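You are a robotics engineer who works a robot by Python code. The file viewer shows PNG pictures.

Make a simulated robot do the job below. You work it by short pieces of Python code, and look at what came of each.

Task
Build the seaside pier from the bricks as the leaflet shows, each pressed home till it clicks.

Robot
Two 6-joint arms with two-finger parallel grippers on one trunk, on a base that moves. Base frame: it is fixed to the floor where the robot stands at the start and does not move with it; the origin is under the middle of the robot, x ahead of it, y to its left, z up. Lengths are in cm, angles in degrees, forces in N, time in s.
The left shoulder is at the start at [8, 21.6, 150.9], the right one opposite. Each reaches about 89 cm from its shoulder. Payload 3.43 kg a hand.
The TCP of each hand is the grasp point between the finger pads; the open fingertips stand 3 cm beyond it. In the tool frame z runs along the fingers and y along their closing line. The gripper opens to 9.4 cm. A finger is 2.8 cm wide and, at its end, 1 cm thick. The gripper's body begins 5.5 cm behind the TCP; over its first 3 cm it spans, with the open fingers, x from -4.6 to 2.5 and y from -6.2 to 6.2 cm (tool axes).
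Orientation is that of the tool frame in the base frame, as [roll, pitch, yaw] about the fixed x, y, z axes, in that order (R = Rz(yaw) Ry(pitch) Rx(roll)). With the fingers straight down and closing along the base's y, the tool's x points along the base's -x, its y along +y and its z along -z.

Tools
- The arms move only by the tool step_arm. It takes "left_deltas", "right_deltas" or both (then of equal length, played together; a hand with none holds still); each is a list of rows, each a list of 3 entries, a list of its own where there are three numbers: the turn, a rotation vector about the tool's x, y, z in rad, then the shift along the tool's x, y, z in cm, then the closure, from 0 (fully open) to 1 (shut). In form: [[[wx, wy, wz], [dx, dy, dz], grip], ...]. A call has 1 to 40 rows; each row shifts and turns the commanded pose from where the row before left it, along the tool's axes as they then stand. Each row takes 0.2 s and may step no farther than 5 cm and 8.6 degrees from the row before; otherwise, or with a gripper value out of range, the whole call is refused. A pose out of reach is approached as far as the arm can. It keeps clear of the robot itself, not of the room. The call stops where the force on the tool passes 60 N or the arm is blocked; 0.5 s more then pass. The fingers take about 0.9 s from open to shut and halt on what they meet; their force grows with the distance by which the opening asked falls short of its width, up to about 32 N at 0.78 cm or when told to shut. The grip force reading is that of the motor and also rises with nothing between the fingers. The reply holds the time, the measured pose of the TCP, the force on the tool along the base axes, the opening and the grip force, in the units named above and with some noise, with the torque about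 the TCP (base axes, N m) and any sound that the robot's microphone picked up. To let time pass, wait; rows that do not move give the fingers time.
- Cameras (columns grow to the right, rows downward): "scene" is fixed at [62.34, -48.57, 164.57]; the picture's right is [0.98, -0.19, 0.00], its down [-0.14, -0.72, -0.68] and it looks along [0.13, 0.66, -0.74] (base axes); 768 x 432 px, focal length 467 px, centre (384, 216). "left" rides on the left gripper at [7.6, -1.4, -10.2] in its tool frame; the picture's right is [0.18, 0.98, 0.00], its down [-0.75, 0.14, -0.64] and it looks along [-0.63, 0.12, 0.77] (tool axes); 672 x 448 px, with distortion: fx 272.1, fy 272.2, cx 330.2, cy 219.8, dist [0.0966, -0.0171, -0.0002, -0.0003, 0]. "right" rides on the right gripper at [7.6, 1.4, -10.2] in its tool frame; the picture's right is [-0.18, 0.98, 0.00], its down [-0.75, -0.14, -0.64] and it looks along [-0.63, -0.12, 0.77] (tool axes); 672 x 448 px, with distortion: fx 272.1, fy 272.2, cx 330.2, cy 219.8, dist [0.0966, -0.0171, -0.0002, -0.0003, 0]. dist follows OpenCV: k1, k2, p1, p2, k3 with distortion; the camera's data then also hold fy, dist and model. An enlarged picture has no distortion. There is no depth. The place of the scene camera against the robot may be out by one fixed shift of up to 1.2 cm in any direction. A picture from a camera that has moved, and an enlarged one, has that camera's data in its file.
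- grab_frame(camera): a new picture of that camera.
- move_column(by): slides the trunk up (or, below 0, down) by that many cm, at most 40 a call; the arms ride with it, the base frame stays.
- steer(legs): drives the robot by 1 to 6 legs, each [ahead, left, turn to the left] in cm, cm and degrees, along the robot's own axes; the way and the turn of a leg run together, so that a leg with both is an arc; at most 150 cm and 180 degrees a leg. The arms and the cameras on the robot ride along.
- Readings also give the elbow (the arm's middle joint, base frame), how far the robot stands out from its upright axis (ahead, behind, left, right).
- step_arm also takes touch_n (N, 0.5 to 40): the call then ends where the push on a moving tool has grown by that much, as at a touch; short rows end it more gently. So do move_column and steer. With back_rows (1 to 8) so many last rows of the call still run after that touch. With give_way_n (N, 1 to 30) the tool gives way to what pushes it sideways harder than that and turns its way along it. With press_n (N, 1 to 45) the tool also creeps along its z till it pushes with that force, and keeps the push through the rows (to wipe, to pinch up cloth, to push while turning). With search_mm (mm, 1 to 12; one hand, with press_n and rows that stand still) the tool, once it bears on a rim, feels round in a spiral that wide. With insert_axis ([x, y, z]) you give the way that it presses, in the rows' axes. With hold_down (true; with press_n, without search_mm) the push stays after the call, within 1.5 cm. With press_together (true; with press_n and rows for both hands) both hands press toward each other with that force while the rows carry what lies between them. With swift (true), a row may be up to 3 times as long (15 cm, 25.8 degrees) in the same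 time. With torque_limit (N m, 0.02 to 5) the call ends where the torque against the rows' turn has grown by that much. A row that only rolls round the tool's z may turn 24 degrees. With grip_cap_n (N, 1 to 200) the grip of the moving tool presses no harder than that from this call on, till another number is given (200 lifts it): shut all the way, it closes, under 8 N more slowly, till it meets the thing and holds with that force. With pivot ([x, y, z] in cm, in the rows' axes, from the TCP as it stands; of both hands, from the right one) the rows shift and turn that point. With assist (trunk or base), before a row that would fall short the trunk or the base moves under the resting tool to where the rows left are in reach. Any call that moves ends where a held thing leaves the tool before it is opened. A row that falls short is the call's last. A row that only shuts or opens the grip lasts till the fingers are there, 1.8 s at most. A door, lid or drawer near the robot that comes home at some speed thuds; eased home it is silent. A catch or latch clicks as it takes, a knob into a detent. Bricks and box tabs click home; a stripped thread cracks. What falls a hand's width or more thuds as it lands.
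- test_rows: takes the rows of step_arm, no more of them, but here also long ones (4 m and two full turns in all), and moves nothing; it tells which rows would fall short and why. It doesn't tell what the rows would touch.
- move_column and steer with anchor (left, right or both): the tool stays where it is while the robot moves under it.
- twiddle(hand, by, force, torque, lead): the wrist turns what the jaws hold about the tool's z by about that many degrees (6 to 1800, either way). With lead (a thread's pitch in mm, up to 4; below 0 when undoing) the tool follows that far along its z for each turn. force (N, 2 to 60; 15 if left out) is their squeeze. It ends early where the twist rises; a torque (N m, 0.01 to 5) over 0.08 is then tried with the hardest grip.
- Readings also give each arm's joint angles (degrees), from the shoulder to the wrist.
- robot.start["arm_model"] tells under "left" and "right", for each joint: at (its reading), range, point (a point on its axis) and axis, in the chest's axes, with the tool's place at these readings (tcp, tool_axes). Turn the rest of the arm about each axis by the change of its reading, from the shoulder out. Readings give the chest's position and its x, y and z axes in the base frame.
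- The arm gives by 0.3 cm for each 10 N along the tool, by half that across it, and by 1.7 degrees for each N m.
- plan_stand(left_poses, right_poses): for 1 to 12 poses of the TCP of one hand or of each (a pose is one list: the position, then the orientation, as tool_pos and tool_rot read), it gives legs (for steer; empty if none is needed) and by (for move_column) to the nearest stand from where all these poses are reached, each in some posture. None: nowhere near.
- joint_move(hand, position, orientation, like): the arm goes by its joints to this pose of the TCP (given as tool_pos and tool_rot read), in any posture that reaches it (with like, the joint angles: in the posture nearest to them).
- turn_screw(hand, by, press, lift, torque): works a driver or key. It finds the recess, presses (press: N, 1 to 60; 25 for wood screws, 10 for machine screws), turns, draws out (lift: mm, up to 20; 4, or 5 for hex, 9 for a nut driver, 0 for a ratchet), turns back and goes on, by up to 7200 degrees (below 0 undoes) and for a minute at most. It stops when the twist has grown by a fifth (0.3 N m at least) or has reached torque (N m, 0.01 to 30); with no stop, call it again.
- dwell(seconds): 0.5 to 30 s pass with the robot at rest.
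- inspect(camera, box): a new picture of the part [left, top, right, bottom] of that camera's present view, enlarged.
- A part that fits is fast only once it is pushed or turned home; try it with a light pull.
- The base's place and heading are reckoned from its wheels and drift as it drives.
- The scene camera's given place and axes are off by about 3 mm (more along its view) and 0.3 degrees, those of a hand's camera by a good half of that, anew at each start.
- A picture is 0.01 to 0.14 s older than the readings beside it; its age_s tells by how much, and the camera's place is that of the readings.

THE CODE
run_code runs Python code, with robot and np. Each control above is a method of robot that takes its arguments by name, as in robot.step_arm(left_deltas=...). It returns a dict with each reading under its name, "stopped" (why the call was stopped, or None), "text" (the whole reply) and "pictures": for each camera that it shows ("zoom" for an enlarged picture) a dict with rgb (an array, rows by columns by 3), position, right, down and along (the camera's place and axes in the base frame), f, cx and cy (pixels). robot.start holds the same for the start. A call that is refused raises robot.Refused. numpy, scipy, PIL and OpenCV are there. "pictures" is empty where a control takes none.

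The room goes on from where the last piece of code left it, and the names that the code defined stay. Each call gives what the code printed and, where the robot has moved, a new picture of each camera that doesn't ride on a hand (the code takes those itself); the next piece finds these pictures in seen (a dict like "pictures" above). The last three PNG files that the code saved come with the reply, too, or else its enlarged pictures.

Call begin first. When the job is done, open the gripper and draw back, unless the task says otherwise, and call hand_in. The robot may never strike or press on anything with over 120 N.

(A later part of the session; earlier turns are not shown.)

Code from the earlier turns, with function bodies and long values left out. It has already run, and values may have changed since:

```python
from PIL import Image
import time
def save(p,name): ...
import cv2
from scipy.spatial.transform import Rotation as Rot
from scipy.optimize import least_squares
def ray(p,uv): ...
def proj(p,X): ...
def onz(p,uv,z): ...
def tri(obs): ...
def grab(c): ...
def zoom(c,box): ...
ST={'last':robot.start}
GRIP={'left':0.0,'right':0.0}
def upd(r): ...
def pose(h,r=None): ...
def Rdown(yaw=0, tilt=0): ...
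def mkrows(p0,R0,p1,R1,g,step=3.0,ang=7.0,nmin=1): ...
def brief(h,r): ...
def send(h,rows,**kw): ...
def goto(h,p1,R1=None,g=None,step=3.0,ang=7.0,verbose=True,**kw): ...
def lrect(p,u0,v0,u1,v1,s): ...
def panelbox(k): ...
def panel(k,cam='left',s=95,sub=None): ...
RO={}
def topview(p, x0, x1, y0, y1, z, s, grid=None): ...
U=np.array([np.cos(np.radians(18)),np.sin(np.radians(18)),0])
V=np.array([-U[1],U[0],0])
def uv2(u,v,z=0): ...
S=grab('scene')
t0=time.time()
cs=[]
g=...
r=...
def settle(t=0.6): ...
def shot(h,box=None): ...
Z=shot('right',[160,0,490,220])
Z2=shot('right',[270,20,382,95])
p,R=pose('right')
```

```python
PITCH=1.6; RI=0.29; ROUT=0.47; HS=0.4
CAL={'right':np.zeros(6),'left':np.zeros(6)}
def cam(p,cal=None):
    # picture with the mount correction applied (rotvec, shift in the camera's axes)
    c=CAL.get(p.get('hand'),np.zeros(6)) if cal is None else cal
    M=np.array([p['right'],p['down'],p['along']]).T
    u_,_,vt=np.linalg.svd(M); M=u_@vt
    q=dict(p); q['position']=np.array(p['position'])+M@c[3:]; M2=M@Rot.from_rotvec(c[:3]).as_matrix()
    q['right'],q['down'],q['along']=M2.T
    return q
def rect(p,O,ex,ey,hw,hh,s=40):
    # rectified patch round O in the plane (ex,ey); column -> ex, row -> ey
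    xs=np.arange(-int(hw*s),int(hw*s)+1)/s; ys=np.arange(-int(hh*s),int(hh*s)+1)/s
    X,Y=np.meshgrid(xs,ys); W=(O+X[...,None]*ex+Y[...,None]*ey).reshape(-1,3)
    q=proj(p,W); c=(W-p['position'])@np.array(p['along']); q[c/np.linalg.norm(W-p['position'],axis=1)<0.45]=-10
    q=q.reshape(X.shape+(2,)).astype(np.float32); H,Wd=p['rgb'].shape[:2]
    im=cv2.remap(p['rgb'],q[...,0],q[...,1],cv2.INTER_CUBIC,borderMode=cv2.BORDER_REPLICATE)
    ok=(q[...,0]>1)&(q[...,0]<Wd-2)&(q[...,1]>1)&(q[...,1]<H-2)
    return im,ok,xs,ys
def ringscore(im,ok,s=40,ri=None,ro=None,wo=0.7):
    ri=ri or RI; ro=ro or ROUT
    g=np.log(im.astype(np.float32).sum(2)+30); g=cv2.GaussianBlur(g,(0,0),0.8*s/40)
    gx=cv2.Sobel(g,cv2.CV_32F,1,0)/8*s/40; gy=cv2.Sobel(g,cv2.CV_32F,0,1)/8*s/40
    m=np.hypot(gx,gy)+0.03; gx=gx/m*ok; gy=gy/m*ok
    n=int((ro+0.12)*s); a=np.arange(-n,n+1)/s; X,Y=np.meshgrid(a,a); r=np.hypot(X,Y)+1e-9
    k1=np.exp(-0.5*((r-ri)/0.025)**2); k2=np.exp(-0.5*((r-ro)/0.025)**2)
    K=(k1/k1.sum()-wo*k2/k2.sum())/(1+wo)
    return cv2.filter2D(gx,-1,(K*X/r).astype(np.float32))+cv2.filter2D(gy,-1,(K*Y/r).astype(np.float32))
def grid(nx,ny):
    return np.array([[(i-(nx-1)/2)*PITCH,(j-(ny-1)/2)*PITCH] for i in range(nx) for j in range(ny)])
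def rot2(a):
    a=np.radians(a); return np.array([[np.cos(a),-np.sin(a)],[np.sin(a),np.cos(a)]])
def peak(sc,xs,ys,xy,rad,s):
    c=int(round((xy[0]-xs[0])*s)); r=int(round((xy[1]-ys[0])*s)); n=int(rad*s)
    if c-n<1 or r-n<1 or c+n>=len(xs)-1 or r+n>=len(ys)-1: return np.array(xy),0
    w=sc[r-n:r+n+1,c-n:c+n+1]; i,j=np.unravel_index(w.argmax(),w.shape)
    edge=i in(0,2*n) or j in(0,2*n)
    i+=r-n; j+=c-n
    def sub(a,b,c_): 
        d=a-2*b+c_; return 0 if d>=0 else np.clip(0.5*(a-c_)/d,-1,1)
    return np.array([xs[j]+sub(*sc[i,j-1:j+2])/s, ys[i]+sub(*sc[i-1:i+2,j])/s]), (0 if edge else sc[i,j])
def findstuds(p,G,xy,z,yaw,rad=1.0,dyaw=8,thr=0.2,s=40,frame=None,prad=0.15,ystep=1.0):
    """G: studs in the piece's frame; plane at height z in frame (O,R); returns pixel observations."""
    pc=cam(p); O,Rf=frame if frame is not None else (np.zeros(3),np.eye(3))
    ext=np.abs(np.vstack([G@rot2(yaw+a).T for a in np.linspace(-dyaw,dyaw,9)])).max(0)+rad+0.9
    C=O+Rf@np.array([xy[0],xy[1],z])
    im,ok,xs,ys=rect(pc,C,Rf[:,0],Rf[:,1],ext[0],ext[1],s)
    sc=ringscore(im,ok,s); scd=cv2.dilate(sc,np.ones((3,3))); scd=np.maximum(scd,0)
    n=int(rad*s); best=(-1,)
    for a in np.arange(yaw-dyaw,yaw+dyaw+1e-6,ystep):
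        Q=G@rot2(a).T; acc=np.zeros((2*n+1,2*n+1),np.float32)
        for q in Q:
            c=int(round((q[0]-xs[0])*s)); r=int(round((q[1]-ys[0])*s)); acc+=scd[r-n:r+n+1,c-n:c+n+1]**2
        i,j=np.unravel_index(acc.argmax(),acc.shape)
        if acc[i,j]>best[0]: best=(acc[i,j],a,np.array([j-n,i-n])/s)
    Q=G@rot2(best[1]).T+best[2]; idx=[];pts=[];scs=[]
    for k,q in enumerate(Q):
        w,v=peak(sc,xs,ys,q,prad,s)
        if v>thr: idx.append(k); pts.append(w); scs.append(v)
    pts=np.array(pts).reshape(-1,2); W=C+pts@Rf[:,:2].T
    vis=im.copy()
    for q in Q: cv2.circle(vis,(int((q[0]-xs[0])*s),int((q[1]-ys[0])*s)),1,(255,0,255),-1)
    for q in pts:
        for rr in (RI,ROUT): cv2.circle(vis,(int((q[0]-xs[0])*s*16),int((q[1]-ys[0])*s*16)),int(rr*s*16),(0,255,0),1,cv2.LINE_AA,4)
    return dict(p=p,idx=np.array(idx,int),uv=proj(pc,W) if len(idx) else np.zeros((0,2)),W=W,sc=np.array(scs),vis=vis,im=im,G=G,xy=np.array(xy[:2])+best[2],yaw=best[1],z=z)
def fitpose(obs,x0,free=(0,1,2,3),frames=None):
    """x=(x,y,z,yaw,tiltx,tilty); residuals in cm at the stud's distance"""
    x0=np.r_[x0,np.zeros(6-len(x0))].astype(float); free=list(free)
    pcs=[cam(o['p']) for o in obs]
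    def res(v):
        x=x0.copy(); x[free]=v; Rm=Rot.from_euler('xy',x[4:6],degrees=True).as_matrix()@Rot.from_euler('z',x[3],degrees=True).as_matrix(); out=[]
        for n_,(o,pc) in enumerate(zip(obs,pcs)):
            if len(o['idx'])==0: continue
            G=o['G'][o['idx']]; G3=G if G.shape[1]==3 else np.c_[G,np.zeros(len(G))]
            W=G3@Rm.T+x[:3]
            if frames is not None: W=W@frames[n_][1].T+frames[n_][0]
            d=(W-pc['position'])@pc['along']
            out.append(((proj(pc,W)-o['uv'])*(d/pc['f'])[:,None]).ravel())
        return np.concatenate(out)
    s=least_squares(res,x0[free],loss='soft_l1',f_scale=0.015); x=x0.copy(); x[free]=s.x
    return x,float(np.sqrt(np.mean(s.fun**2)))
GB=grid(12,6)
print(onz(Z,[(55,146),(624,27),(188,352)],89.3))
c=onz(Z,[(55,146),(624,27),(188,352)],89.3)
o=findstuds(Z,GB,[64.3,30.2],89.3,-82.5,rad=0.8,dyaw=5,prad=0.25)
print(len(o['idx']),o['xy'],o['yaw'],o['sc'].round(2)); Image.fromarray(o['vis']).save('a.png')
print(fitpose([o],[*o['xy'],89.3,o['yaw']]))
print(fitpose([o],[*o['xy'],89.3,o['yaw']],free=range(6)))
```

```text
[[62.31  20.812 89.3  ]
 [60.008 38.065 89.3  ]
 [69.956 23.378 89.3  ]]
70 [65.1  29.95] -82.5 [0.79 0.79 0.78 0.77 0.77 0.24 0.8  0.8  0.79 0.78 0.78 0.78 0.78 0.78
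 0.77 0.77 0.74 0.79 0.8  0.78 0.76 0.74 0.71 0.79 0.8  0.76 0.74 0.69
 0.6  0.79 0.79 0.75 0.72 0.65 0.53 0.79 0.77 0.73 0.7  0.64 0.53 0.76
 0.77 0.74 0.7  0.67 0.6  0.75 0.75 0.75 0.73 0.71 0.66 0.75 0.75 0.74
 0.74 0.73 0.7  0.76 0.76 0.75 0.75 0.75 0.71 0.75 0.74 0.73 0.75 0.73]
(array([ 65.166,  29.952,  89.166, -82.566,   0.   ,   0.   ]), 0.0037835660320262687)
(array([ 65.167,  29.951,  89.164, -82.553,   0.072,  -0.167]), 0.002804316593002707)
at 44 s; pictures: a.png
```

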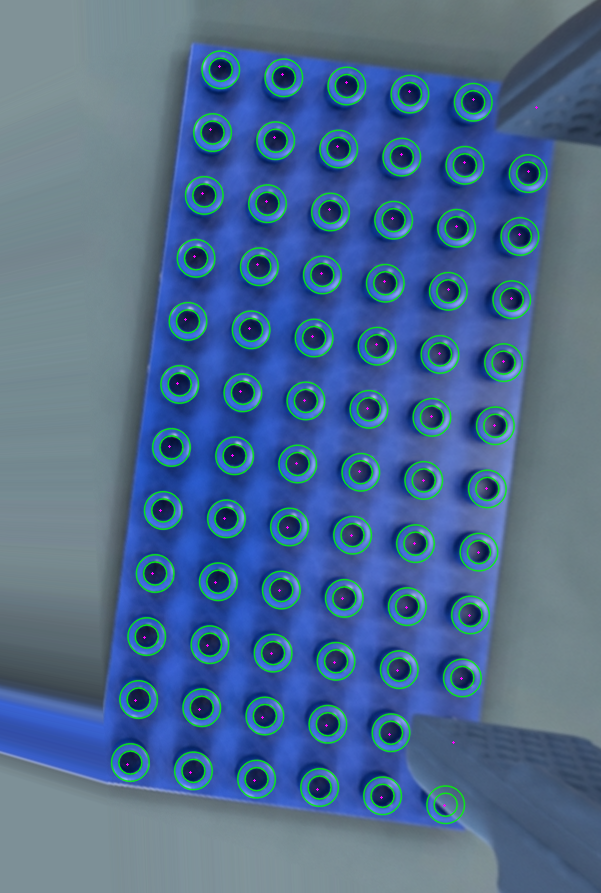

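```python
def boxfor(h,pts,margin=6):
    p,R=pose(h); sg=1 if h=='right' else -1
    M=np.array([[-0.182*sg,0.983,0.0],[-0.755,-0.139*sg,-0.641],[-0.63,-0.117*sg,0.768]])@R.T
    pc=dict(position=p+R@np.array([7.55,1.35*sg,-10.2]),right=M[0],down=M[1],along=M[2],f=272.1,fy=272.2,cx=330.2,cy=219.8,dist=[0.0966,-0.0171,-0.0002,-0.0003,0])
    q=proj(pc,pts)
    b=[q[:,0].min()-margin,q[:,1].min()-margin,q[:,0].max()+margin,q[:,1].max()+margin]
    b=[max(0,b[0]),max(0,b[1]),min(672,b[2]),min(448,b[3])]
    return b
def piecepts(G,x,m=1.2):
    lo=G[:,:2].min(0)-m; hi=G[:,:2].max(0)+m
    Q=np.array([[lo[0],lo[1]],[lo[0],hi[1]],[hi[0],lo[1]],[hi[0],hi[1]],[0,lo[1]],[0,hi[1]],[lo[0],0],[hi[0],0]])@rot2(x[3]).T+x[:2]
    return np.c_[Q,np.full(len(Q),x[2])]
BP=np.array([65.166,29.952,89.166,-82.566])
CO=[o]
def calview(yaw,z,off,tilt=0,side=0):
    R=Rdown(yaw,tilt); d=-Rdown(yaw)[:,0]; sd=Rdown(yaw)[:,1]
    r=goto('right',np.r_[BP[:2],z]+d*off+sd*side,R,verbose=False); r=settle(1.0)
    Z=shot('right',boxfor('right',piecepts(GB,BP,0.8)))
    o=findstuds(Z,GB,BP[:2],BP[2],BP[3],rad=0.6,dyaw=2,prad=0.2,thr=0.45); CO.append(o)
    x,e_=fitpose([o],BP,free=range(6)); p,Rt=Z['tool']
    print(yaw,z,tilt,len(o['idx']),x,round(e_,4),Rt.T@(Z['position']-p),r['right_joint angles'])
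for a in [(8,95,1),(-40,98,3),(-82,97,2),(-82,102,5),(8,103,6,-10),(8,99,6,15),(55,98,3),(98,96,1),(98,102,5),(145,98,3),(188,96,1),(188,102,4)]:
    calview(*a)
```

```text
8 95 0 63 [ 65.083  29.934  89.041 -82.616  -0.031  -0.225] 0.0051 [  7.512   1.416 -10.069] [-42.8, 16.0, 0.0, 78.0, 0.1, -94.1, 52.6]
-40 98 0 52 [ 65.161  29.93   89.273 -82.639   0.032  -0.028] 0.003 [  7.705   1.435 -10.184] [-40.1, 13.8, 0.0, 86.4, -0.1, -99.8, 97.8]
-82 97 0 55 [ 65.159  29.782  89.256 -82.631  -0.182  -0.099] 0.004 [  7.609   1.335 -10.195] [-42.5, 12.4, 0.0, 86.3, 0.0, -98.9, 142.1]
-82 102 0 43 [ 65.247  29.867  89.211 -82.548  -0.003  -0.06 ] 0.0028 [  7.644   1.544 -10.1  ] [-39.7, 9.3, 0.0, 99.6, 0.1, -108.5, 139.8]
8 103 -10 63 [ 65.217  30.092  89.156 -82.706   0.169  -0.192] 0.0025 [  7.523   1.559 -10.234] [-35.0, 26.1, 0.0, 76.4, 7.7, -109.4, 46.9]
8 99 15 27 [ 65.132  29.974  89.122 -82.543  -0.029   0.063] 0.0045 [  7.554   1.479 -10.125] [-43.2, 15.7, 0.0, 84.4, -12.1, -91.0, 51.9]
55 98 0 58 [ 64.951  29.93   89.057 -82.551   0.176   0.084] 0.003 [  7.73    1.328 -10.11 ] [-43.6, 20.1, 0.0, 77.2, -0.3, -97.3, 6.3]
98 96 0 58 [ 65.008  29.852  89.137 -82.512   0.162   0.224] 0.0031 [  7.528   1.35  -10.275] [-44.4, 16.1, 0.0, 79.6, 0.3, -95.6, -35.6]
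98 102 0 42 [ 64.818  29.767  89.096 -82.559  -0.148   0.242] 0.0023 [  7.659   1.61  -10.125] [-47.5, 22.2, 0.0, 81.6, -0.2, -103.5, -32.6]
145 98 0 54 [ 64.966  29.805  89.212 -82.525  -0.057   0.206] 0.0028 [  7.537   1.307 -10.31 ] [-47.7, 15.7, 0.0, 83.8, 0.1, -99.8, -79.5]
188 96 0 63 [ 65.026  29.712  89.213 -82.508  -0.272  -0.053] 0.0036 [  7.6     1.433 -10.297] [-44.9, 14.1, 0.0, 82.6, 0.2, -96.8, -125.1]
188 102 0 62 [ 64.964  29.804  89.208 -82.612  -0.338   0.22 ] 0.0028 [  7.676   1.168 -10.295] [-48.3, 11.8, 0.0, 96.4, -0.3, -108.1, -122.3]
at 75 s; pictures: scene, 128_zoom.png, 131_zoom.png, 134_zoom.png
```

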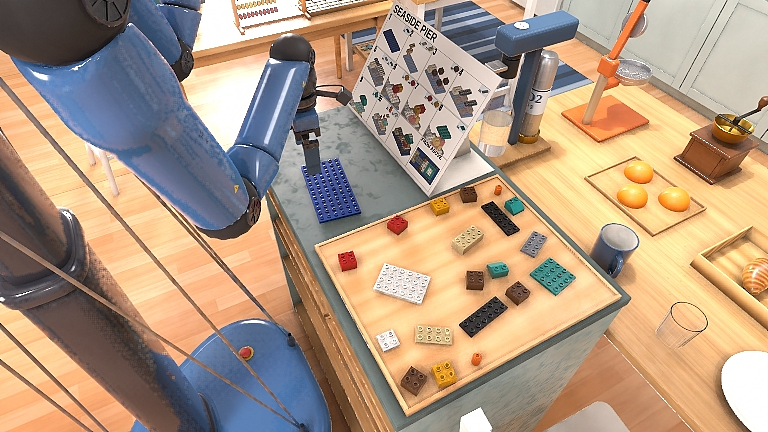

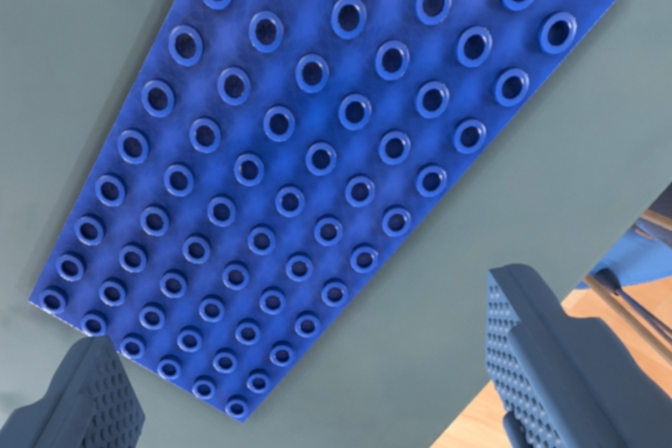

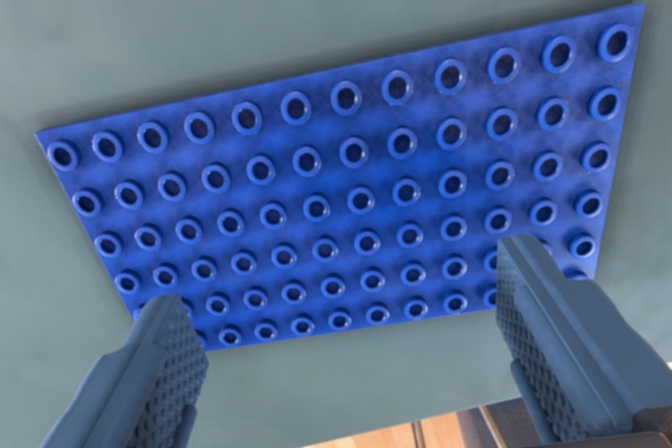

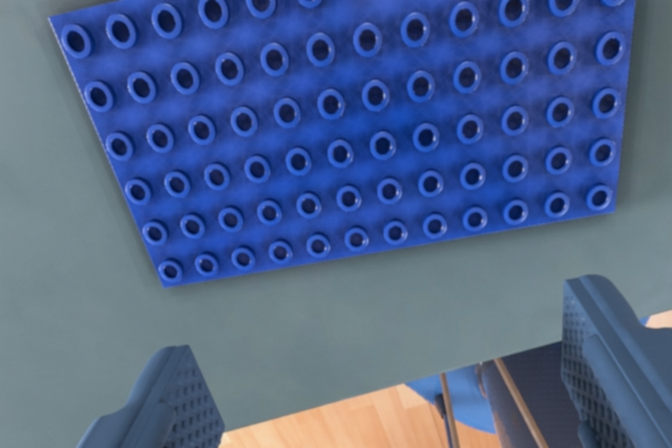

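```python
def bundle(CO,usetool=False):
    ps=[]
    for o in CO:
        p=dict(o['p'])
        if usetool:
            pt,Rt=p['tool']; M=np.array([[-0.182,0.983,0.0],[-0.755,-0.139,-0.641],[-0.63,-0.117,0.768]])@Rt.T
            p['position']=pt+Rt@np.array([7.6,1.4,-10.2]); p['right'],p['down'],p['along']=M
        ps.append(p)
    def res(v):
        out=[]
        for o,p in zip(CO,ps):
            pc=cam(p,v[4:10]); W=np.c_[GB[o['idx']]@rot2(v[3]).T+v[:2],np.full(len(o['idx']),v[2])]
            d=(W-pc['position'])@pc['along']
            out.append(((proj(pc,W)-o['uv'])*(d/pc['f'])[:,None]).ravel())
        return np.concatenate(out)
    s=least_squares(res,np.r_[BP,np.zeros(6)],loss='soft_l1',f_scale=0.05)
    print(s.x[:4],np.degrees(s.x[4:7]),s.x[7:],np.sqrt(np.mean(s.fun**2)))
    return s.x
vt=bundle(CO,True); vc=bundle(CO,False)
CAL['right']=vc[4:10]
for o in CO: print(fitpose([o],BP,free=range(6)))
```

```text
[ 65.06   29.8    89.191 -83.342] [ 0.254 -0.785  0.454] [0.051 0.096 0.016] 0.06439522453293287
[ 65.058  29.84   88.933 -82.074] [ 0.523 -0.136 -0.688] [ 0.026 -0.004  0.201] 0.06217525203123745
(array([ 65.103,  29.839,  88.947, -82.113,  -0.449,   0.38 ]), 0.0028043165709754846)
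(array([ 65.06 ,  29.859,  88.826, -82.176,  -0.551,   0.322]), 0.005144768000867078)
(array([ 65.044,  29.889,  89.079, -82.194,   0.084,   0.724]), 0.0029681907590379513)
(array([ 65.062,  29.82 ,  89.048, -82.191,   0.362,   0.427]), 0.004001708760786195)
(array([ 65.082,  29.952,  89.037, -82.103,   0.545,   0.46 ]), 0.0027630192529580155)
(array([ 65.082,  29.914,  88.993, -82.194,  -0.268,   0.366]), 0.002486219317339496)
(array([ 65.135,  29.828,  88.978, -82.237,  -0.651,   0.595]), 0.004461725255306211)
(array([ 65.005,  29.814,  88.865, -82.115,  -0.583,   0.074]), 0.0029977423263567817)
(array([ 65.091,  29.819,  88.92 , -82.07 ,  -0.385,  -0.299]), 0.0030739111509391617)
(array([ 64.99 ,  29.68 ,  88.924, -82.122,  -0.698,  -0.282]), 0.002252906601665287)
(array([ 65.082,  29.856,  89.016, -82.082,  -0.044,  -0.548]), 0.0028086804813620466)
(array([ 65.061,  29.796,  88.993, -82.071,   0.252,  -0.6  ]), 0.0036093464962589725)
(array([ 65.051,  29.964,  89.022, -82.169,   0.185,  -0.325]), 0.0028341752653924953)
at 75 s; pictures: none, as the robot has not moved
```

```python
def camM(p):
    M=np.array([p['right'],p['down'],p['along']]).T; u_,_,vt=np.linalg.svd(M); return u_@vt
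def Rx6(x): return Rot.from_euler('xy',x[4:6],degrees=True).as_matrix()@Rot.from_euler('z',x[3],degrees=True).as_matrix()
CAL['right']=np.zeros(6)
PNP=[]
for o in CO:
    x,_=fitpose([o],BP,free=range(6)); M=camM(o['p']); Rp=Rx6(x)
    PNP.append((Rp.T@(o['p']['position']-x[:3]),Rp.T@M))   # camera in the plate's frame
M0=camM(dict(right=[-0.182,0.983,0.0],down=[-0.755,-0.139,-0.641],along=[-0.63,-0.117,0.768])); T0=np.array([7.6,1.4,-10.2])
print(np.mean([o['p']['tool'][1].T@camM(o['p']) for o in CO],0).T)
def he(src):
    def parts(v):
        Rp=Rx6([0,0,0,v[3],0,0]); out=[]
        for o,(c,M) in zip(CO,PNP):
            cw=Rp@c+v[:3]; Mw=Rp@M
            Mt=M0@Rot.from_rotvec(v[4:7]).as_matrix(); Tt=T0+v[7:10]
            Rt=Mw@Mt.T; pt=cw-Rt@Tt
            if src=='tool': p_,R_=o['p']['tool']
            else: R_=camM(o['p'])@M0.T; p_=o['p']['position']-R_@T0
            out.append(np.r_[p_-pt,np.degrees(Rot.from_matrix(R_@Rt.T).as_rotvec())])
        return np.array(out)
    def res(v):
        return np.r_[(parts(v)/np.array([.06]*3+[.12]*3)).ravel(),np.degrees(v[4:7])/0.2,v[7:10]/0.17]
    s=least_squares(res,np.r_[BP,np.zeros(6)]); v=s.x
    print(src,v[:4],np.degrees(v[4:7]),v[7:]); print(parts(v)); print('std',parts(v).std(0))
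    return v,parts(v)
vt,et=he('tool'); vc,ec=he('cam')
print([round(np.corrcoef(et[:,i],ec[:,i])[0,1],2) for i in range(6)])
```

```text
[[-0.184  0.983 -0.   ]
 [-0.754 -0.141 -0.642]
 [-0.631 -0.118  0.767]]
tool [ 65.063  29.82   89.163 -82.698] [ 0.017 -0.219  0.107] [ 0.018 -0.066  0.003]
[[-0.031  0.067  0.012 -0.017 -0.162 -0.093]
 [-0.089 -0.007  0.017 -0.055 -0.274 -0.114]
 [ 0.081 -0.042  0.124 -0.027  0.032 -0.01 ]
 [ 0.038 -0.003  0.101 -0.172  0.146  0.062]
 [-0.073  0.016  0.132  0.113  0.135  0.026]
 [-0.002 -0.029 -0.025  0.018  0.025  0.061]
 [-0.001 -0.034 -0.018 -0.173  0.199 -0.044]
 [-0.027  0.129 -0.031 -0.07   0.034  0.027]
 [ 0.027 -0.075 -0.101  0.161  0.147  0.063]
 [ 0.104  0.064  0.001 -0.111  0.118  0.019]
 [ 0.045 -0.078 -0.09  -0.119 -0.075  0.01 ]
 [-0.032  0.07  -0.056 -0.124 -0.097  0.037]
 [-0.04  -0.08  -0.064 -0.195 -0.009 -0.009]]
std [0.055 0.063 0.074 0.104 0.133 0.054]
cam [ 65.074  29.861  89.142 -82.566] [ 0.073 -0.104 -0.097] [ 0.016 -0.075  0.017]
[[ 0.043 -0.023 -0.002 -0.067 -0.087  0.022]
 [-0.034 -0.025 -0.123 -0.17  -0.145 -0.041]
 [-0.007  0.009  0.104 -0.002  0.129 -0.065]
 [-0.031 -0.035  0.093 -0.103  0.04  -0.057]
 [ 0.061  0.027  0.043  0.077  0.079  0.027]
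 [ 0.074  0.075  0.016  0.034 -0.111 -0.109]
 [ 0.057  0.021 -0.061 -0.166  0.143 -0.003]
 [-0.051 -0.04  -0.106  0.023  0.037  0.023]
 [ 0.06  -0.048 -0.029  0.082  0.085  0.062]
 [-0.101 -0.08  -0.083 -0.227  0.104  0.014]
 [ 0.006  0.011  0.049 -0.009  0.053  0.049]
 [-0.035 -0.016  0.042 -0.134 -0.132  0.066]
 [-0.041  0.123  0.057 -0.198  0.141 -0.037]]
std [0.053 0.052 0.072 0.103 0.103 0.052]
[np.float64(-0.25), np.float64(-0.53), np.float64(0.32), np.float64(0.78), np.float64(0.72), np.float64(0.06)]
at 75 s; pictures: none, as the robot has not moved
```

```python
vm=(vt+vc)/2
MT=M0@Rot.from_rotvec(vm[4:7]).as_matrix(); TT=T0+vm[7:10]
def shot(h,box=None):
    p=dict(zoom(h,box) if box is not None else grab(h)); p['hand']=h
    pt,Rt=pose(h)
    if h=='right':
        Rc=camM(p)@M0.T; pc=p['position']-Rc@T0
        Rf=Rot.from_matrix([Rt,Rc]).mean().as_matrix(); pf=(pt+pc)/2
        if np.linalg.norm(pt-pc)>0.5: print('WARN pose mismatch',pt,pc); Rf,pf=Rc,pc
        p['tool']=(pf,Rf); p['position']=pf+Rf@TT; p['right'],p['down'],p['along']=(Rf@MT).T
    else: p['tool']=(pt,Rt)
    return p
def cam(p,cal=None): return p
BP=np.r_[vm[:3],vm[3]]; print(BP)
def shoulder(h='right'):
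    r=ST['last']; A=np.array(r['chest axes']); return np.array(r['chest position'])+A[0]*7.96+A[1]*(-21.57 if h=='right' else 21.56)
def reach(p,zs=None,R=None):
    s=shoulder(); 
    if zs is not None: s[2]=zs
    w=np.array(p,float)+(np.array([0,0,20.5]) if R is None else -20.5*R[:,2])
    d=np.hypot(*(w-s)[:2]); h=s[2]-w[2]; L=np.hypot(d,h)
    a=np.degrees(np.arccos(np.clip((32**2+L*L-36.4**2)/(2*32*L),-1,1)))-np.degrees(np.arctan2(h,d))
    return d,h,L,a   # need L<67.8, a<27
print(shoulder(),reach(pose('right')[0]),ST['last']['right_joint angles'])
for k in RO: print(k,round(RO[k]@U,1),round(RO[k]@V,1),np.round(reach([*RO[k][:2],91.5]),1))
r=goto('right',[64,26,102],Rdown(100,0))
r=goto('right',uv2(73,-15,101),Rdown(18,0)); settle()
SV=[shot('right')]; save(SV[-1],'a.png')
r=goto('right',uv2(75,-31,101),Rdown(18,0)); settle()
SV.append(shot('right')); save(SV[-1],'b.png')
```

```text
[ 65.069  29.84   89.152 -82.632]
[ 43.868  -9.583 150.861] (np.float64(42.370685667761975), np.float64(28.411361000000014), np.float64(51.01451203166224), np.float64(11.333202105074285)) [-48.3, 11.8, 0.0, 96.4, -0.3, -108.1, -122.3]
redA 65.0 -12.5 [28.2 38.9 48.  -4.8]
redB 78.4 -9.0 [42.  38.9 57.2 -7. ]
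yelA 89.2 -8.8 [ 52.3  38.9  65.1 -17.6]
yelB 68.6 -41.2 [35.2 38.9 52.4 -4.7]
brA 96.9 -8.8 [ 59.8  38.9  71.3 -33. ]
brB 84.5 -28.4 [46.1 38.9 60.3 -9.9]
brC 89.6 -34.6 [ 52.2  38.9  65.1 -17.6]
brD 63.9 -39.6 [30.3 38.9 49.3 -4.5]
orA 103.9 -10.7 [ 66.2  38.9  76.7 -30.4]
orB 75.2 -41.6 [41.1 38.9 56.5 -6.6]
slA 103.8 -16.5 [ 65.3  38.9  76.  -30.8]
slB 89.5 -28.7 [ 51.1  38.9  64.2 -15.7]
blkA 99.2 -17.7 [ 60.7  38.9  72.  -32.6]
blkB 81.3 -35.4 [44.5 38.9 59.  -8.6]
tanB 89.0 -19.5 [ 50.3  38.9  63.6 -14.6]
tanP 71.4 -34.1 [34.6 38.9 52.  -4.6]
grey 100.8 -26.6 [ 62.2  38.9  73.3 -32. ]
teal 98.7 -34.6 [ 61.1  38.9  72.4 -32.5]
whiteL 72.2 -21.9 [33.4 38.9 51.2 -4.5]
whiteS 63.8 -31.0 [26.4 38.9 47.  -5.2]
right t=78.2 pos=[ 64.01  26.06 101.94] rot=[179.9   0.3 -80.3] F=[-0.3 -0.5 -0.4] T=[ 0.02 -0.03  0.01] w=9.39 gf=0.1 stop=None
right t=81.2 pos=[ 74.1    8.53 100.99] rot=[ 179.9   -0.1 -161.9] F=[-0.3 -0.2 -0.2] T=[ 0.   -0.01 -0.01] w=9.39 gf=0.0 stop=None
right t=83.5 pos=[ 80.81  -6.46 101.03] rot=[ 179.9   -0.1 -161.8] F=[0.9 0.9 0. ] T=[0.01 0.01 0.02] w=9.39 gf=0.1 stop=None
at 84 s; pictures: scene, a.png, b.png
```

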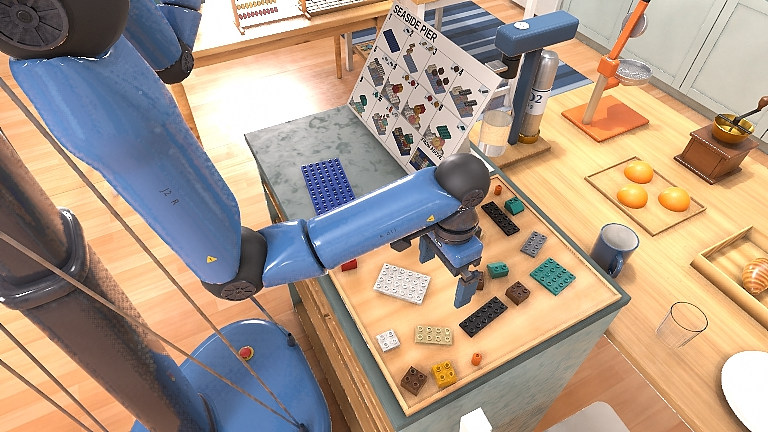

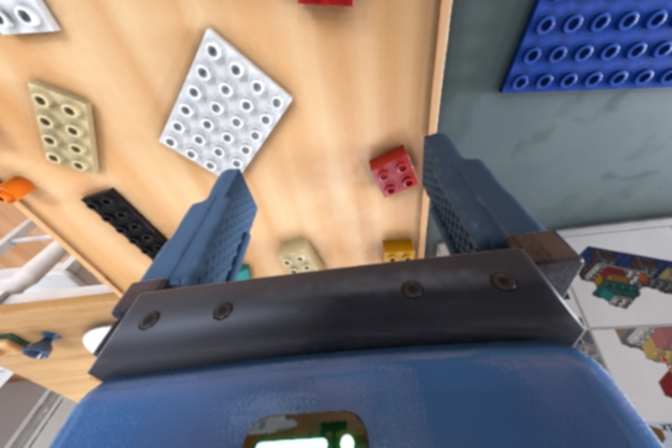

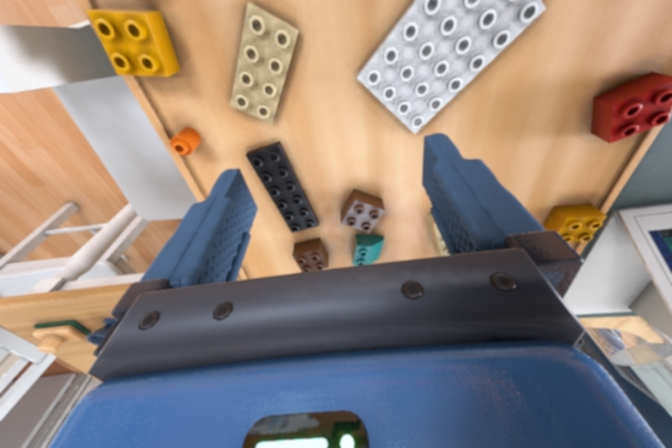

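```python
SH=dict(redA=(2,2,3),redB=(2,2,3),yelA=(2,2,3),yelB=(2,2,3),brA=(2,2,3),brB=(2,2,3),brC=(2,2,3),brD=(2,2,3),orA=(1,1,3),orB=(1,1,3),slA=(2,2,3),slB=(2,2,3),
 blkA=(6,2,1),blkB=(6,2,1),tanB=(4,2,3),tanP=(4,2,1),grey=(4,2,1),teal=(4,4,1),whiteL=(6,4,1),whiteS=(2,2,1))
GS={k:grid(v[0],v[1]) for k,v in SH.items()}
GS['slA']=GS['slB']=np.array([[-0.8,-0.8],[-0.8,0.8]])   # slope falls toward its +x
PO={}
ZF=88.5
def ztop(k): return ZF+SH[k][2]*0.64+HS
def locate(k,h='right',rad=1.2,dyaw=None,freez=False,verbose=True,thr=0.25):
    G=GS[k]
    if k in PO: x=PO[k].copy(); dy=dyaw or 6
    else: x=np.r_[RO[k][:2],ztop(k),0.]; dy=dyaw or (180 if k[:2]=='sl' else 0.01 if k[:2]=='or' else 45 if SH[k][0]==SH[k][1] else 90)
    r_=np.hypot(*np.abs(G).max(0))+1.2+rad*0.5
    pts=np.array([[x[0]+r_*np.cos(a),x[1]+r_*np.sin(a),x[2]] for a in np.arange(0,6.3,0.5)])
    if h=='scene':
        q=proj(S,pts); Z=dict(zoom('scene',[*(q.min(0)-3),*(q.max(0)+3)]))
    else: Z=shot(h,boxfor(h,pts))
    o=findstuds(Z,G,x[:2],x[2],x[3],rad=rad,dyaw=dy,prad=0.2,thr=thr,ystep=1.5)
    fr=(0,1) if len(G)==1 else (0,1,2,3) if freez else (0,1,3)
    x,e_=fitpose([o],[*o['xy'],x[2],o['yaw']],free=fr)
    if verbose: print(k,len(o['idx']),'/',len(G),x[:4],round(e_,4),'sc',o['sc'].mean().round(2))
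    o['x']=x[:4]
    return x[:4],o
def mosaic(ims,name,H=300,W=1200):
    rows=[];cur=[];w=0
    for im in ims:
        im=cv2.resize(im,(int(im.shape[1]*H/im.shape[0]),H),interpolation=cv2.INTER_AREA)
        if w+im.shape[1]>W and cur: rows.append(np.hstack(cur)); cur=[];w=0
        cur.append(im); w+=im.shape[1]
    rows.append(np.hstack(cur)); Wm=max(r.shape[1] for r in rows)
    Image.fromarray(np.vstack([np.pad(r,((0,0),(0,Wm-r.shape[1]),(0,0))) for r in rows])).save(name)
vis=[]
for k in ('whiteL','tanP','yelB','blkB','brB'):
    x,o=locate(k,freez=True); vis.append(o['vis'])
mosaic(vis,'a.png',380)
```

```text
whiteL 21 / 24 [ 75.488   0.197  90.013 -31.796] 0.0044 sc 0.72
tanP 4 / 8 [77.282 -9.694 90.048 73.634] 0.0004 sc 0.77
yelB 2 / 4 [ 77.76  -17.559  91.288   7.851] 0.0 sc 0.75
blkB 12 / 12 [88.411 -9.773 90.063 26.438] 0.003 sc 0.64
brB 2 / 4 [ 89.541  -0.812  91.462 -15.755] 0.0 sc 0.49
at 84 s; pictures: a.png
```

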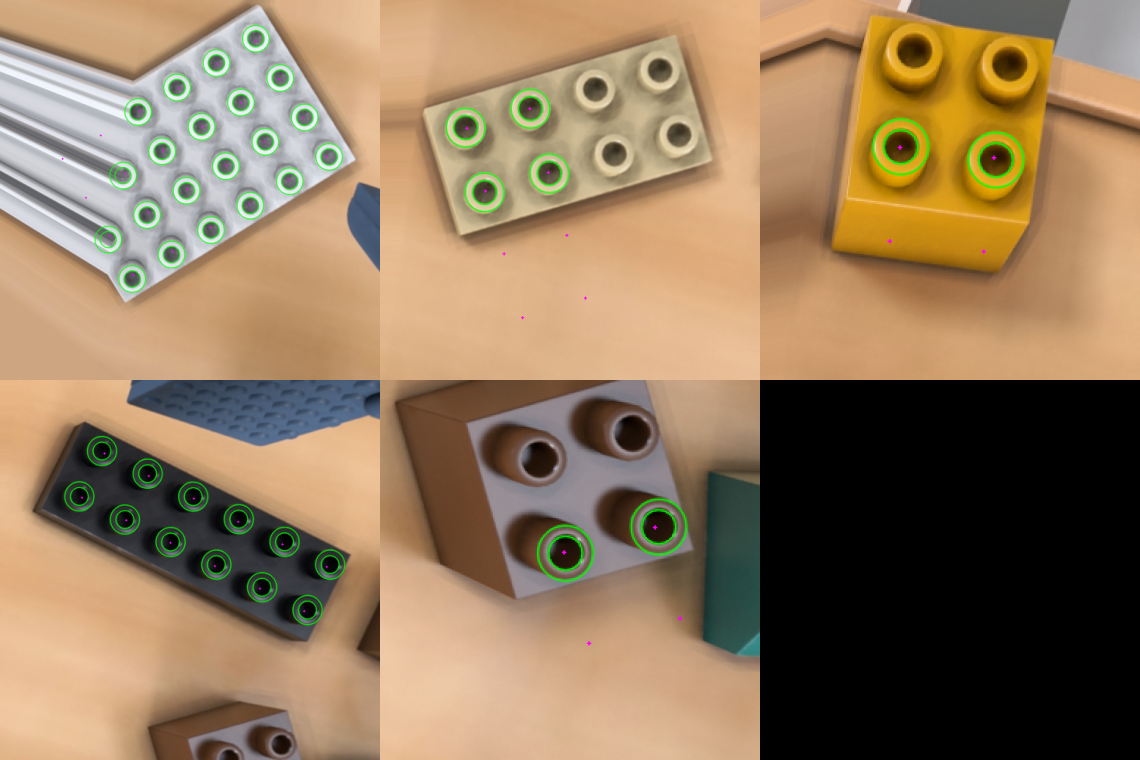

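```python
HS=0.45; ZF=90.04-0.64-HS
for k in RO: RO[k]=RO[k]+np.array([0.1,-1.2,0])
vis=[]
for k in ('whiteL','tanP','yelB','blkB','brB','orB','brC','slB'):
    x,o=locate(k,rad=1.0); vis.append(o['vis']); PO[k]=x
r=goto('right',uv2(68,-34,99),Rdown(18,0)); settle()
for k in ('whiteS','brD'):
    x,o=locate(k,rad=1.0); vis.append(o['vis']); PO[k]=x
r=goto('right',uv2(71,-12,100),Rdown(18,0)); settle()
for k in ('redA','redB'):
    x,o=locate(k,rad=1.0); vis.append(o['vis']); PO[k]=x
mosaic(vis,'a.png',300)
```

```text
whiteL 20 / 24 [ 75.483   0.187  90.04  -31.796] 0.0039 sc 0.74
tanP 8 / 8 [ 78.366 -11.681  90.04  -16.382] 0.0012 sc 0.77
yelB 4 / 4 [ 77.972 -19.125  91.32    7.879] 0.0035 sc 0.76
blkB 12 / 12 [88.434 -9.781 90.04  26.428] 0.0057 sc 0.62
brB 4 / 4 [ 89.233  -2.313  91.32  -15.78 ] 0.0038 sc 0.44
orB 1 / 1 [ 84.147 -17.661  91.32   -0.01 ] 0.0 sc 0.65
brC 4 / 4 [96.245 -6.702 91.32  25.253] 0.0049 sc 0.62
slB 2 / 2 [94.626 -0.486 91.32  91.891] 0.0016 sc 0.51
right t=85.3 pos=[ 75.17 -11.32  99.02] rot=[ 180.     0.2 -162.3] F=[-0.6 -0.3 -0.1] T=[0.   0.02 0.02] w=9.39 gf=0.1 stop=None
whiteS 4 / 4 [ 70.205 -11.097  90.04   13.402] 0.0022 sc 0.79
brD 4 / 4 [ 72.729 -19.256  91.32   42.872] 0.0013 sc 0.78
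right t=88.1 pos=[71.33 10.69 99.96] rot=[-180.     0.  -161.9] F=[-0.6  0.1 -0.3] T=[-0.02  0.02  0.02] w=9.39 gf=0.1 stop=None
redA 4 / 4 [65.851  7.131 91.32   5.351] 0.0034 sc 0.75
redB 4 / 4 [77.752 14.514 91.32  36.443] 0.0036 sc 0.46
at 89 s; pictures: scene, a.png
```

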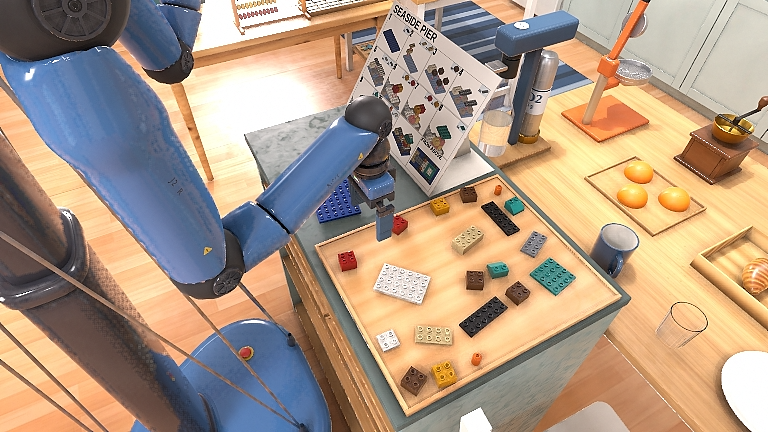

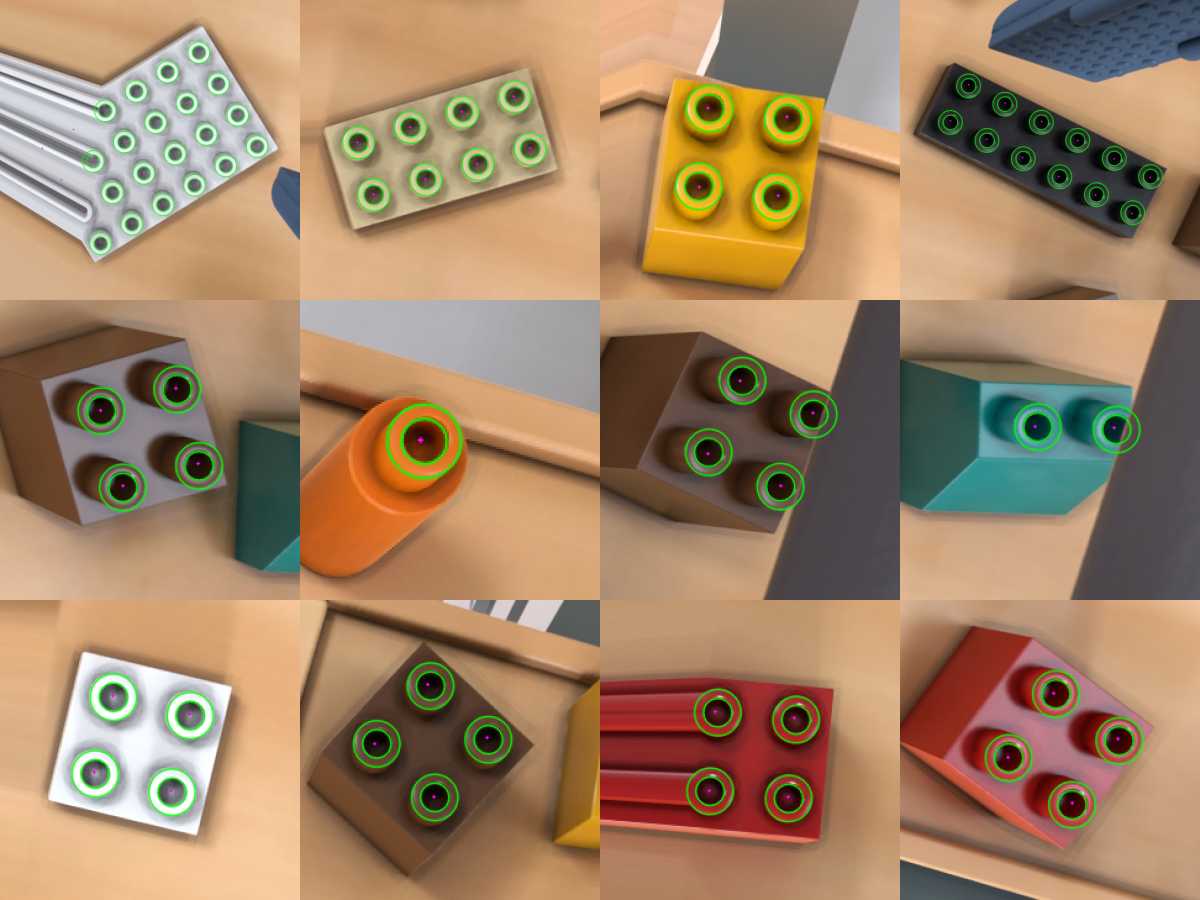

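```python
def column(by,**kw):
    r=upd(robot.move_column(by=float(by),**kw))
    if r['stopped']: print('column stop',r['stopped'])
    return r
r=goto('right',uv2(93,-20,113),Rdown(18,0))
r=column(-13); print(brief('right',r)); settle(1)
vis=[]
for k in ('tanB','blkA'):
    x,o=locate(k,rad=1.0); vis.append(o['vis']); PO[k]=x
save(shot('right'),'b.png')
r=goto('right',uv2(98,-28,100),Rdown(18,0)); settle()
for k in ('grey','teal'):
    x,o=locate(k,rad=1.0); vis.append(o['vis']); PO[k]=x
r=goto('right',uv2(97,-19,100),Rdown(108,0)); settle()
save(shot('right'),'c.png')
mosaic(vis,'a.png',300)
```

```text
right t=90.3 pos=[ 84.32  10.08 107.18] rot=[ 179.9   -0.1 -161.9] F=[0.4 0.1 0.5] T=[0.01 0.01 0.01] w=9.39 gf=0.1 stop=None
right t=92.4 pos=[84.38 10.08 94.17] rot=[ 179.9    0.  -161.9] F=[0.2 0.  0.4] T=[0.02 0.   0.01] w=9.39 gf=0.0 stop=None
tanB 6 / 8 [91.191  7.591 91.32  30.064] 0.0078 sc 0.69
Traceback (most recent call last):
  File "code26", line 10, in <module>
    x,o=locate(k,rad=1.0); vis.append(o['vis']); PO[k]=x
        ~~~~~~^^^^^^^^^^^
  File "code24", line 20, in locate
    x,e_=fitpose([o],[*o['xy'],x[2],o['yaw']],free=fr)
         ~~~~~~~^^^^^^^^^^^^^^^^^^^^^^^^^^^^^^^^^^^^^^
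  File "code19", line 81, in fitpose
    s=least_squares(res,x0[free],loss='soft_l1',f_scale=0.015); x=x0.copy(); x[free]=s.x
  File "code19", line 80, in res
    return np.concatenate(out)
           ~~~~~~~~~~~~~~^^^^^
ValueError: need at least one array to concatenate
at 93 s; pictures: scene, 169_zoom.png, 170_zoom.png
```

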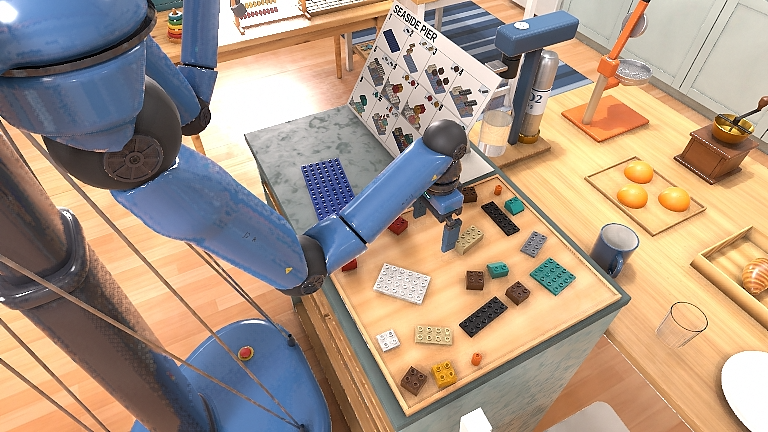

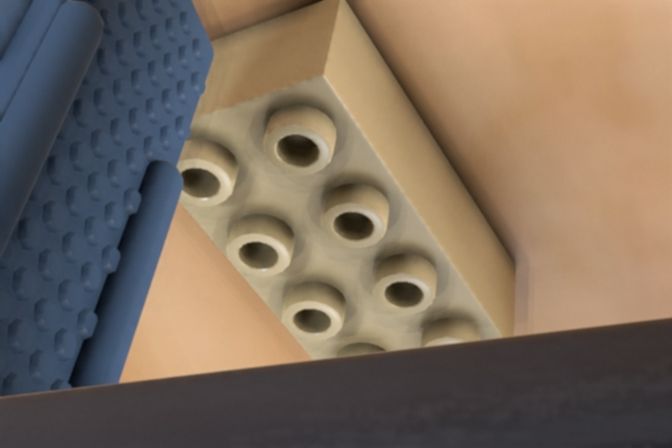

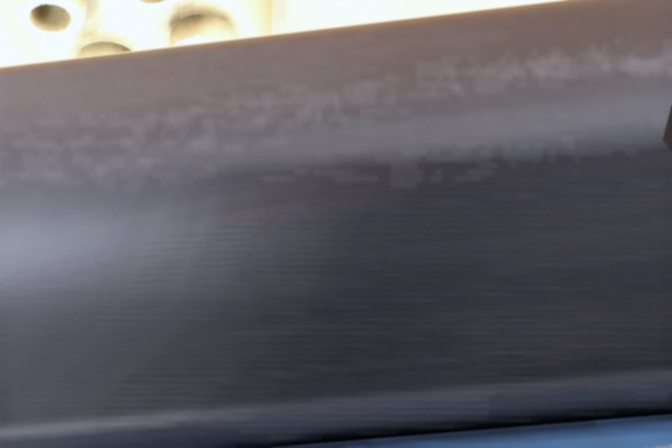

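```python
class Abort(Exception): pass
def goto(h,p1,R1=None,g=None,step=3.0,ang=7.0,verbose=False,check=True,**kw):
    p0,R0=pose(h); p1=np.array(p1,float)
    if R1 is None: R1=R0
    if g is None: g=GRIP[h]
    rows=mkrows(p0,R0,p1,R1,g,step,ang)
    if check and (np.linalg.norm(p1-p0)>2 or len(rows)>2) and len(rows)<=40:
        t=robot.test_rows(**{h+'_deltas':rows})['text']
        if not t.startswith('every row is in reach'): raise Abort('test_rows: '+t)
    while rows:
        r=send(h,rows[:40],**kw); rows=rows[40:]
        if r['stopped']: break
    if verbose or r['stopped']: print(brief(h,r))
    p,R=pose(h)
    if check and 'touch_n' not in kw:
        if r['stopped'] or np.linalg.norm(p-p1)>0.8 or np.degrees(Rot.from_matrix(R.T@R1).magnitude())>2.5:
            raise Abort('fell short: '+r['text'])
    return r
p,R=pose('right')
goto('right',[p[0],p[1],96.5],verbose=True)
print(reach(uv2(93,-20,100)))
goto('right',uv2(88,-20,97),Rdown(18),verbose=True)
goto('right',uv2(94,-20,100),Rdown(18),verbose=True); settle()
vis=[]
PO.pop('tanB')
for k in ('tanB','blkA'):
    x,o=locate(k,rad=1.0); vis.append(o['vis']); PO[k]=x
save(shot('right'),'b.png')
goto('right',uv2(98,-28,100),Rdown(18,0)); settle()
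for k in ('grey','teal'):
    x,o=locate(k,rad=1.0); vis.append(o['vis']); PO[k]=x
goto('right',uv2(97,-19,100),Rdown(108,0)); settle()
save(shot('right'),'c.png')
mosaic(vis,'a.png',300)
```

```text
Traceback (most recent call last):
  File "code27", line 21, in <module>
    goto('right',[p[0],p[1],96.5],verbose=True)
    ~~~~^^^^^^^^^^^^^^^^^^^^^^^^^^^^^^^^^^^^^^^
  File "code27", line 10, in goto
    if not t.startswith('every row is in reach'): raise Abort('test_rows: '+t)
                                                  ^^^^^^^^^^^^^^^^^^^^^^^^^^^^
Abort: test_rows: right hand would fall short: row 1 (row 1: joint 5 at its end (1 is at the shoulder); short by 2.2 cm and 0.0 degrees; the last pose is in reach with the trunk moved by 5.0 cm; with assist the robot looks for a place from which the rows are in reach)
at 93 s; pictures: scene
```

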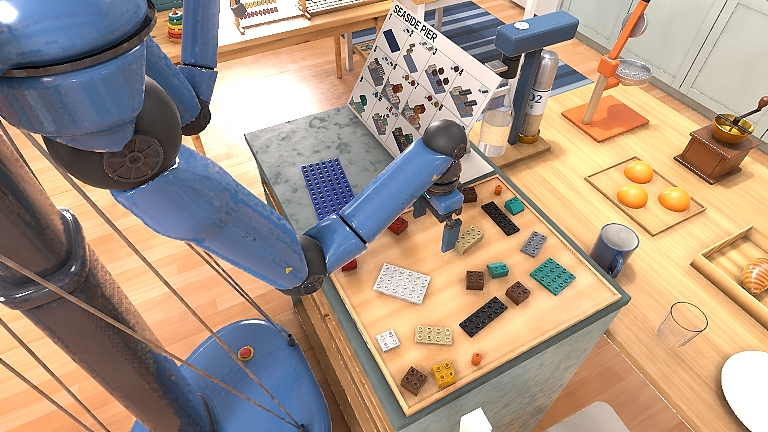

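```python
print(reach(pose('right')[0]),ST['last']['right_joint angles'])
r=column(7); print(brief('right',r))
am=robot.start['arm_model']['right']
def fk(q):
    p=np.array(am['tcp']); R=np.array(am['tool_axes']).T
    for i in range(6,-1,-1):
        ax=np.array(am['axis'][i]); 
        if np.linalg.norm(ax)<0.5: continue
        Q=Rot.from_rotvec(ax/np.linalg.norm(ax)*np.radians(q[i]-am['at'][i])).as_matrix(); c=np.array(am['point'][i])
        p=c+Q@(p-c); R=Q@R
    return p,R
for q2,q4 in ((30,85),(50,65),(60,55),(70,45),(80,35),(90,25),(80,12),(70,12),(60,12),(60,20),(60,30),(60,2)):
    p,R=fk([0,q2,0,q4,0,-q2-q4,0]); print(q2,q4,p-np.array([7.96,-21.57,0]),np.round(reach(p-np.array([7.96,-21.57,0])+shoulder()),1))
```

```text
(np.float64(44.84206842102948), np.float64(23.069769000000022), np.float64(50.42841800006869), np.float64(18.772908652613722)) [-8.1, 17.7, 0.0, 97.6, 0.0, -115.3, 7.8]
right t=94.8 pos=[ 84.41  10.09 101.12] rot=[ 179.9    0.  -161.9] F=[ 0.4  0.3 -1. ] T=[-0.04  0.   -0.02] w=9.39 gf=0.0 stop=None
30 85 [ 51.681   0.008 -39.935] [51.7 19.4 55.2 18.4]
50 65 [ 60.492   0.008 -30.856] [60.5 10.4 61.4 18.4]
60 55 [ 63.585   0.008 -25.31 ] [63.6  4.8 63.8 18.4]
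70 45 [ 65.667   0.008 -19.311] [65.7 -1.2 65.7 18.4]
80 35 [ 66.676   0.008 -13.042] [66.7 -7.5 67.1 18.4]
90 25 [66.581  0.008 -6.693] [ 66.6 -13.8  68.   18.4]
80 12 [ 68.198   0.008 -25.698] [68.2  5.2 68.4 -3.7]
70 12 [ 66.256   0.008 -37.461] [ 66.3  17.   68.4 -13.4]
60 12 [ 62.3     0.008 -48.709] [ 62.3  28.2  68.4 -23.3]
60 20 [ 63.873   0.008 -44.535] [ 63.9  24.   68.2 -16.5]
60 30 [ 64.997   0.008 -39.077] [65.  18.6 67.6 -6.6]
60 2 [ 59.544   0.008 -53.552] [ 59.5  33.1  68.1 -23.3]
at 95 s; pictures: scene
```

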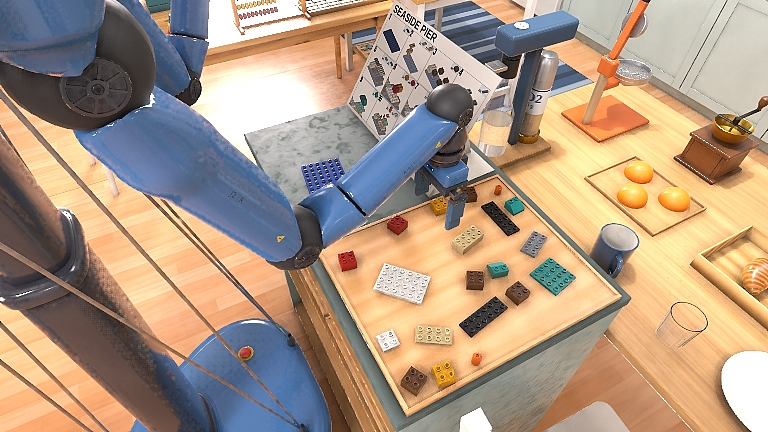

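```python
ZTOP=150.87
def hrange(d):
    cx,cy=32*np.cos(np.radians(16.5)),-32*np.sin(np.radians(16.5))
    hmin=cy+np.sqrt(max(36.4**2-(d-cx)**2,0)); hmax=np.sqrt(max(67.7**2-d*d,0))
    return hmin,hmax
def pathrows(wps,g,h='right'):
    p,R=pose(h); rows=[]
    for p1,R1 in wps:
        rows+=mkrows(p,R,p1,R1,g,4.5,8.2); p,R=np.array(p1,float),R1
    return rows
def curyaw():
    # unwrapped yaw of the right hand, from the joints
    q=ST['last']['right_joint angles']; R=pose('right')[1]
    y=np.degrees(np.arctan2(-R[0,1],R[1,1])); est=17.8-q[0]-q[6]
    return y+360*np.round((est-y)/360)
def arm_to(p1,yaw1,g=None,zsafe=96.5,via=(),Rfin=None,step=3.0):
    g=GRIP['right'] if g is None else g
    p0,R0=pose('right'); y0=curyaw(); s=shoulder()
    pts=[p0]+[np.array(v,float) for v in via]+[np.array(p1,float)]
    seg=np.r_[0,np.cumsum([np.linalg.norm(b-a)+1e-6 for a,b in zip(pts,pts[1:])])]
    n=int(max(2,np.ceil(seg[-1]/step),np.ceil(abs(yaw1-y0)/7))); wps=[]
    E0=Rot.from_matrix(Rdown(y0).T@R0).as_rotvec(); E1=np.zeros(3) if Rfin is None else Rot.from_matrix(Rdown(yaw1).T@Rfin).as_rotvec()
    for i in range(1,n+1):
        t=i/n; p=np.array([np.interp(t*seg[-1],seg,[q[k] for q in pts]) for k in range(3)])
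        R=Rdown(y0+(yaw1-y0)*t)@Rot.from_rotvec(E0*(1-t)+E1*t).as_matrix()
        if i<n:
            w=p-20.5*R[:,2]; lo,hi=hrange(np.hypot(*(w-s)[:2])); hh=s[2]-w[2]; p[2]+=hh-np.clip(hh,lo,max(lo,hi))
            if p[2]<min(zsafe,p0[2]-0.3,pts[-1][2]-0.3): raise Abort(f'path too low {p}')
        wps.append((p,R))
    rows=pathrows(wps,g)
    for k in range(0,len(rows),40):
        t=robot.test_rows(right_deltas=rows[k:k+40])['text']
        if not t.startswith('every row is in reach'): raise Abort('test_rows: '+t)
        r=send('right',rows[k:k+40])
        if r['stopped']: raise Abort(r['text'])
    p,R=pose('right')
    if np.linalg.norm(p-pts[-1])>0.8: raise Abort('fell short '+r['text'])
    return r
def travel(p1,yaw1,zs=None,g=None,via=(),Rfin=None,zsafe=96.5):
    """trunk up first, or down last, so that the hand never dips below the straight way"""
    p1=np.array(p1,float); z0=shoulder()[2]; zs=z0 if zs is None else min(zs,ZTOP); dz=zs-z0
    if dz>0.5:
        r=column(dz-0.05)
        if r['stopped']: raise Abort(r['text'])
        return arm_to(p1,yaw1,g,zsafe,via,Rfin)
    if dz<-0.5:
        up=np.array([0,0,-dz]); arm_to(p1+up,yaw1,g,zsafe,[np.array(v)+up*0.5 for v in via],Rfin); r=column(dz)
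        if r['stopped']: raise Abort(r['text'])
        return r
    return arm_to(p1,yaw1,g,zsafe,via,Rfin)
print(curyaw(),shoulder())
travel(uv2(94,-20,100),18,zs=140); settle(1)
vis=[]
PO.pop('tanB',None)
for k in ('tanB','blkA'):
    x,o=locate(k,rad=1.0); vis.append(o['vis']); PO[k]=x
save(shot('right'),'b.png')
travel(uv2(99,-29,100),18); settle()
for k in ('grey','teal'):
    x,o=locate(k,rad=1.0); vis.append(o['vis']); PO[k]=x
travel(uv2(97,-18,100),108); settle()
save(shot('right'),'c.png')
mosaic(vis,'a.png',300)
```

```text
18.100000000000005 [ 43.948  -9.623 144.868]
tanB 7 / 8 [91.12   7.589 91.32  30.351] 0.0024 sc 0.79
blkA 12 / 12 [100.348  12.532  90.04  -73.667] 0.0562 sc 0.35
grey 8 / 8 [104.6     4.312  90.04   41.731] 0.005 sc 0.61
teal 16 / 16 [104.835  -3.953  90.04   27.73 ] 0.0059 sc 0.73
at 104 s; pictures: scene, b.png, c.png, a.png
```

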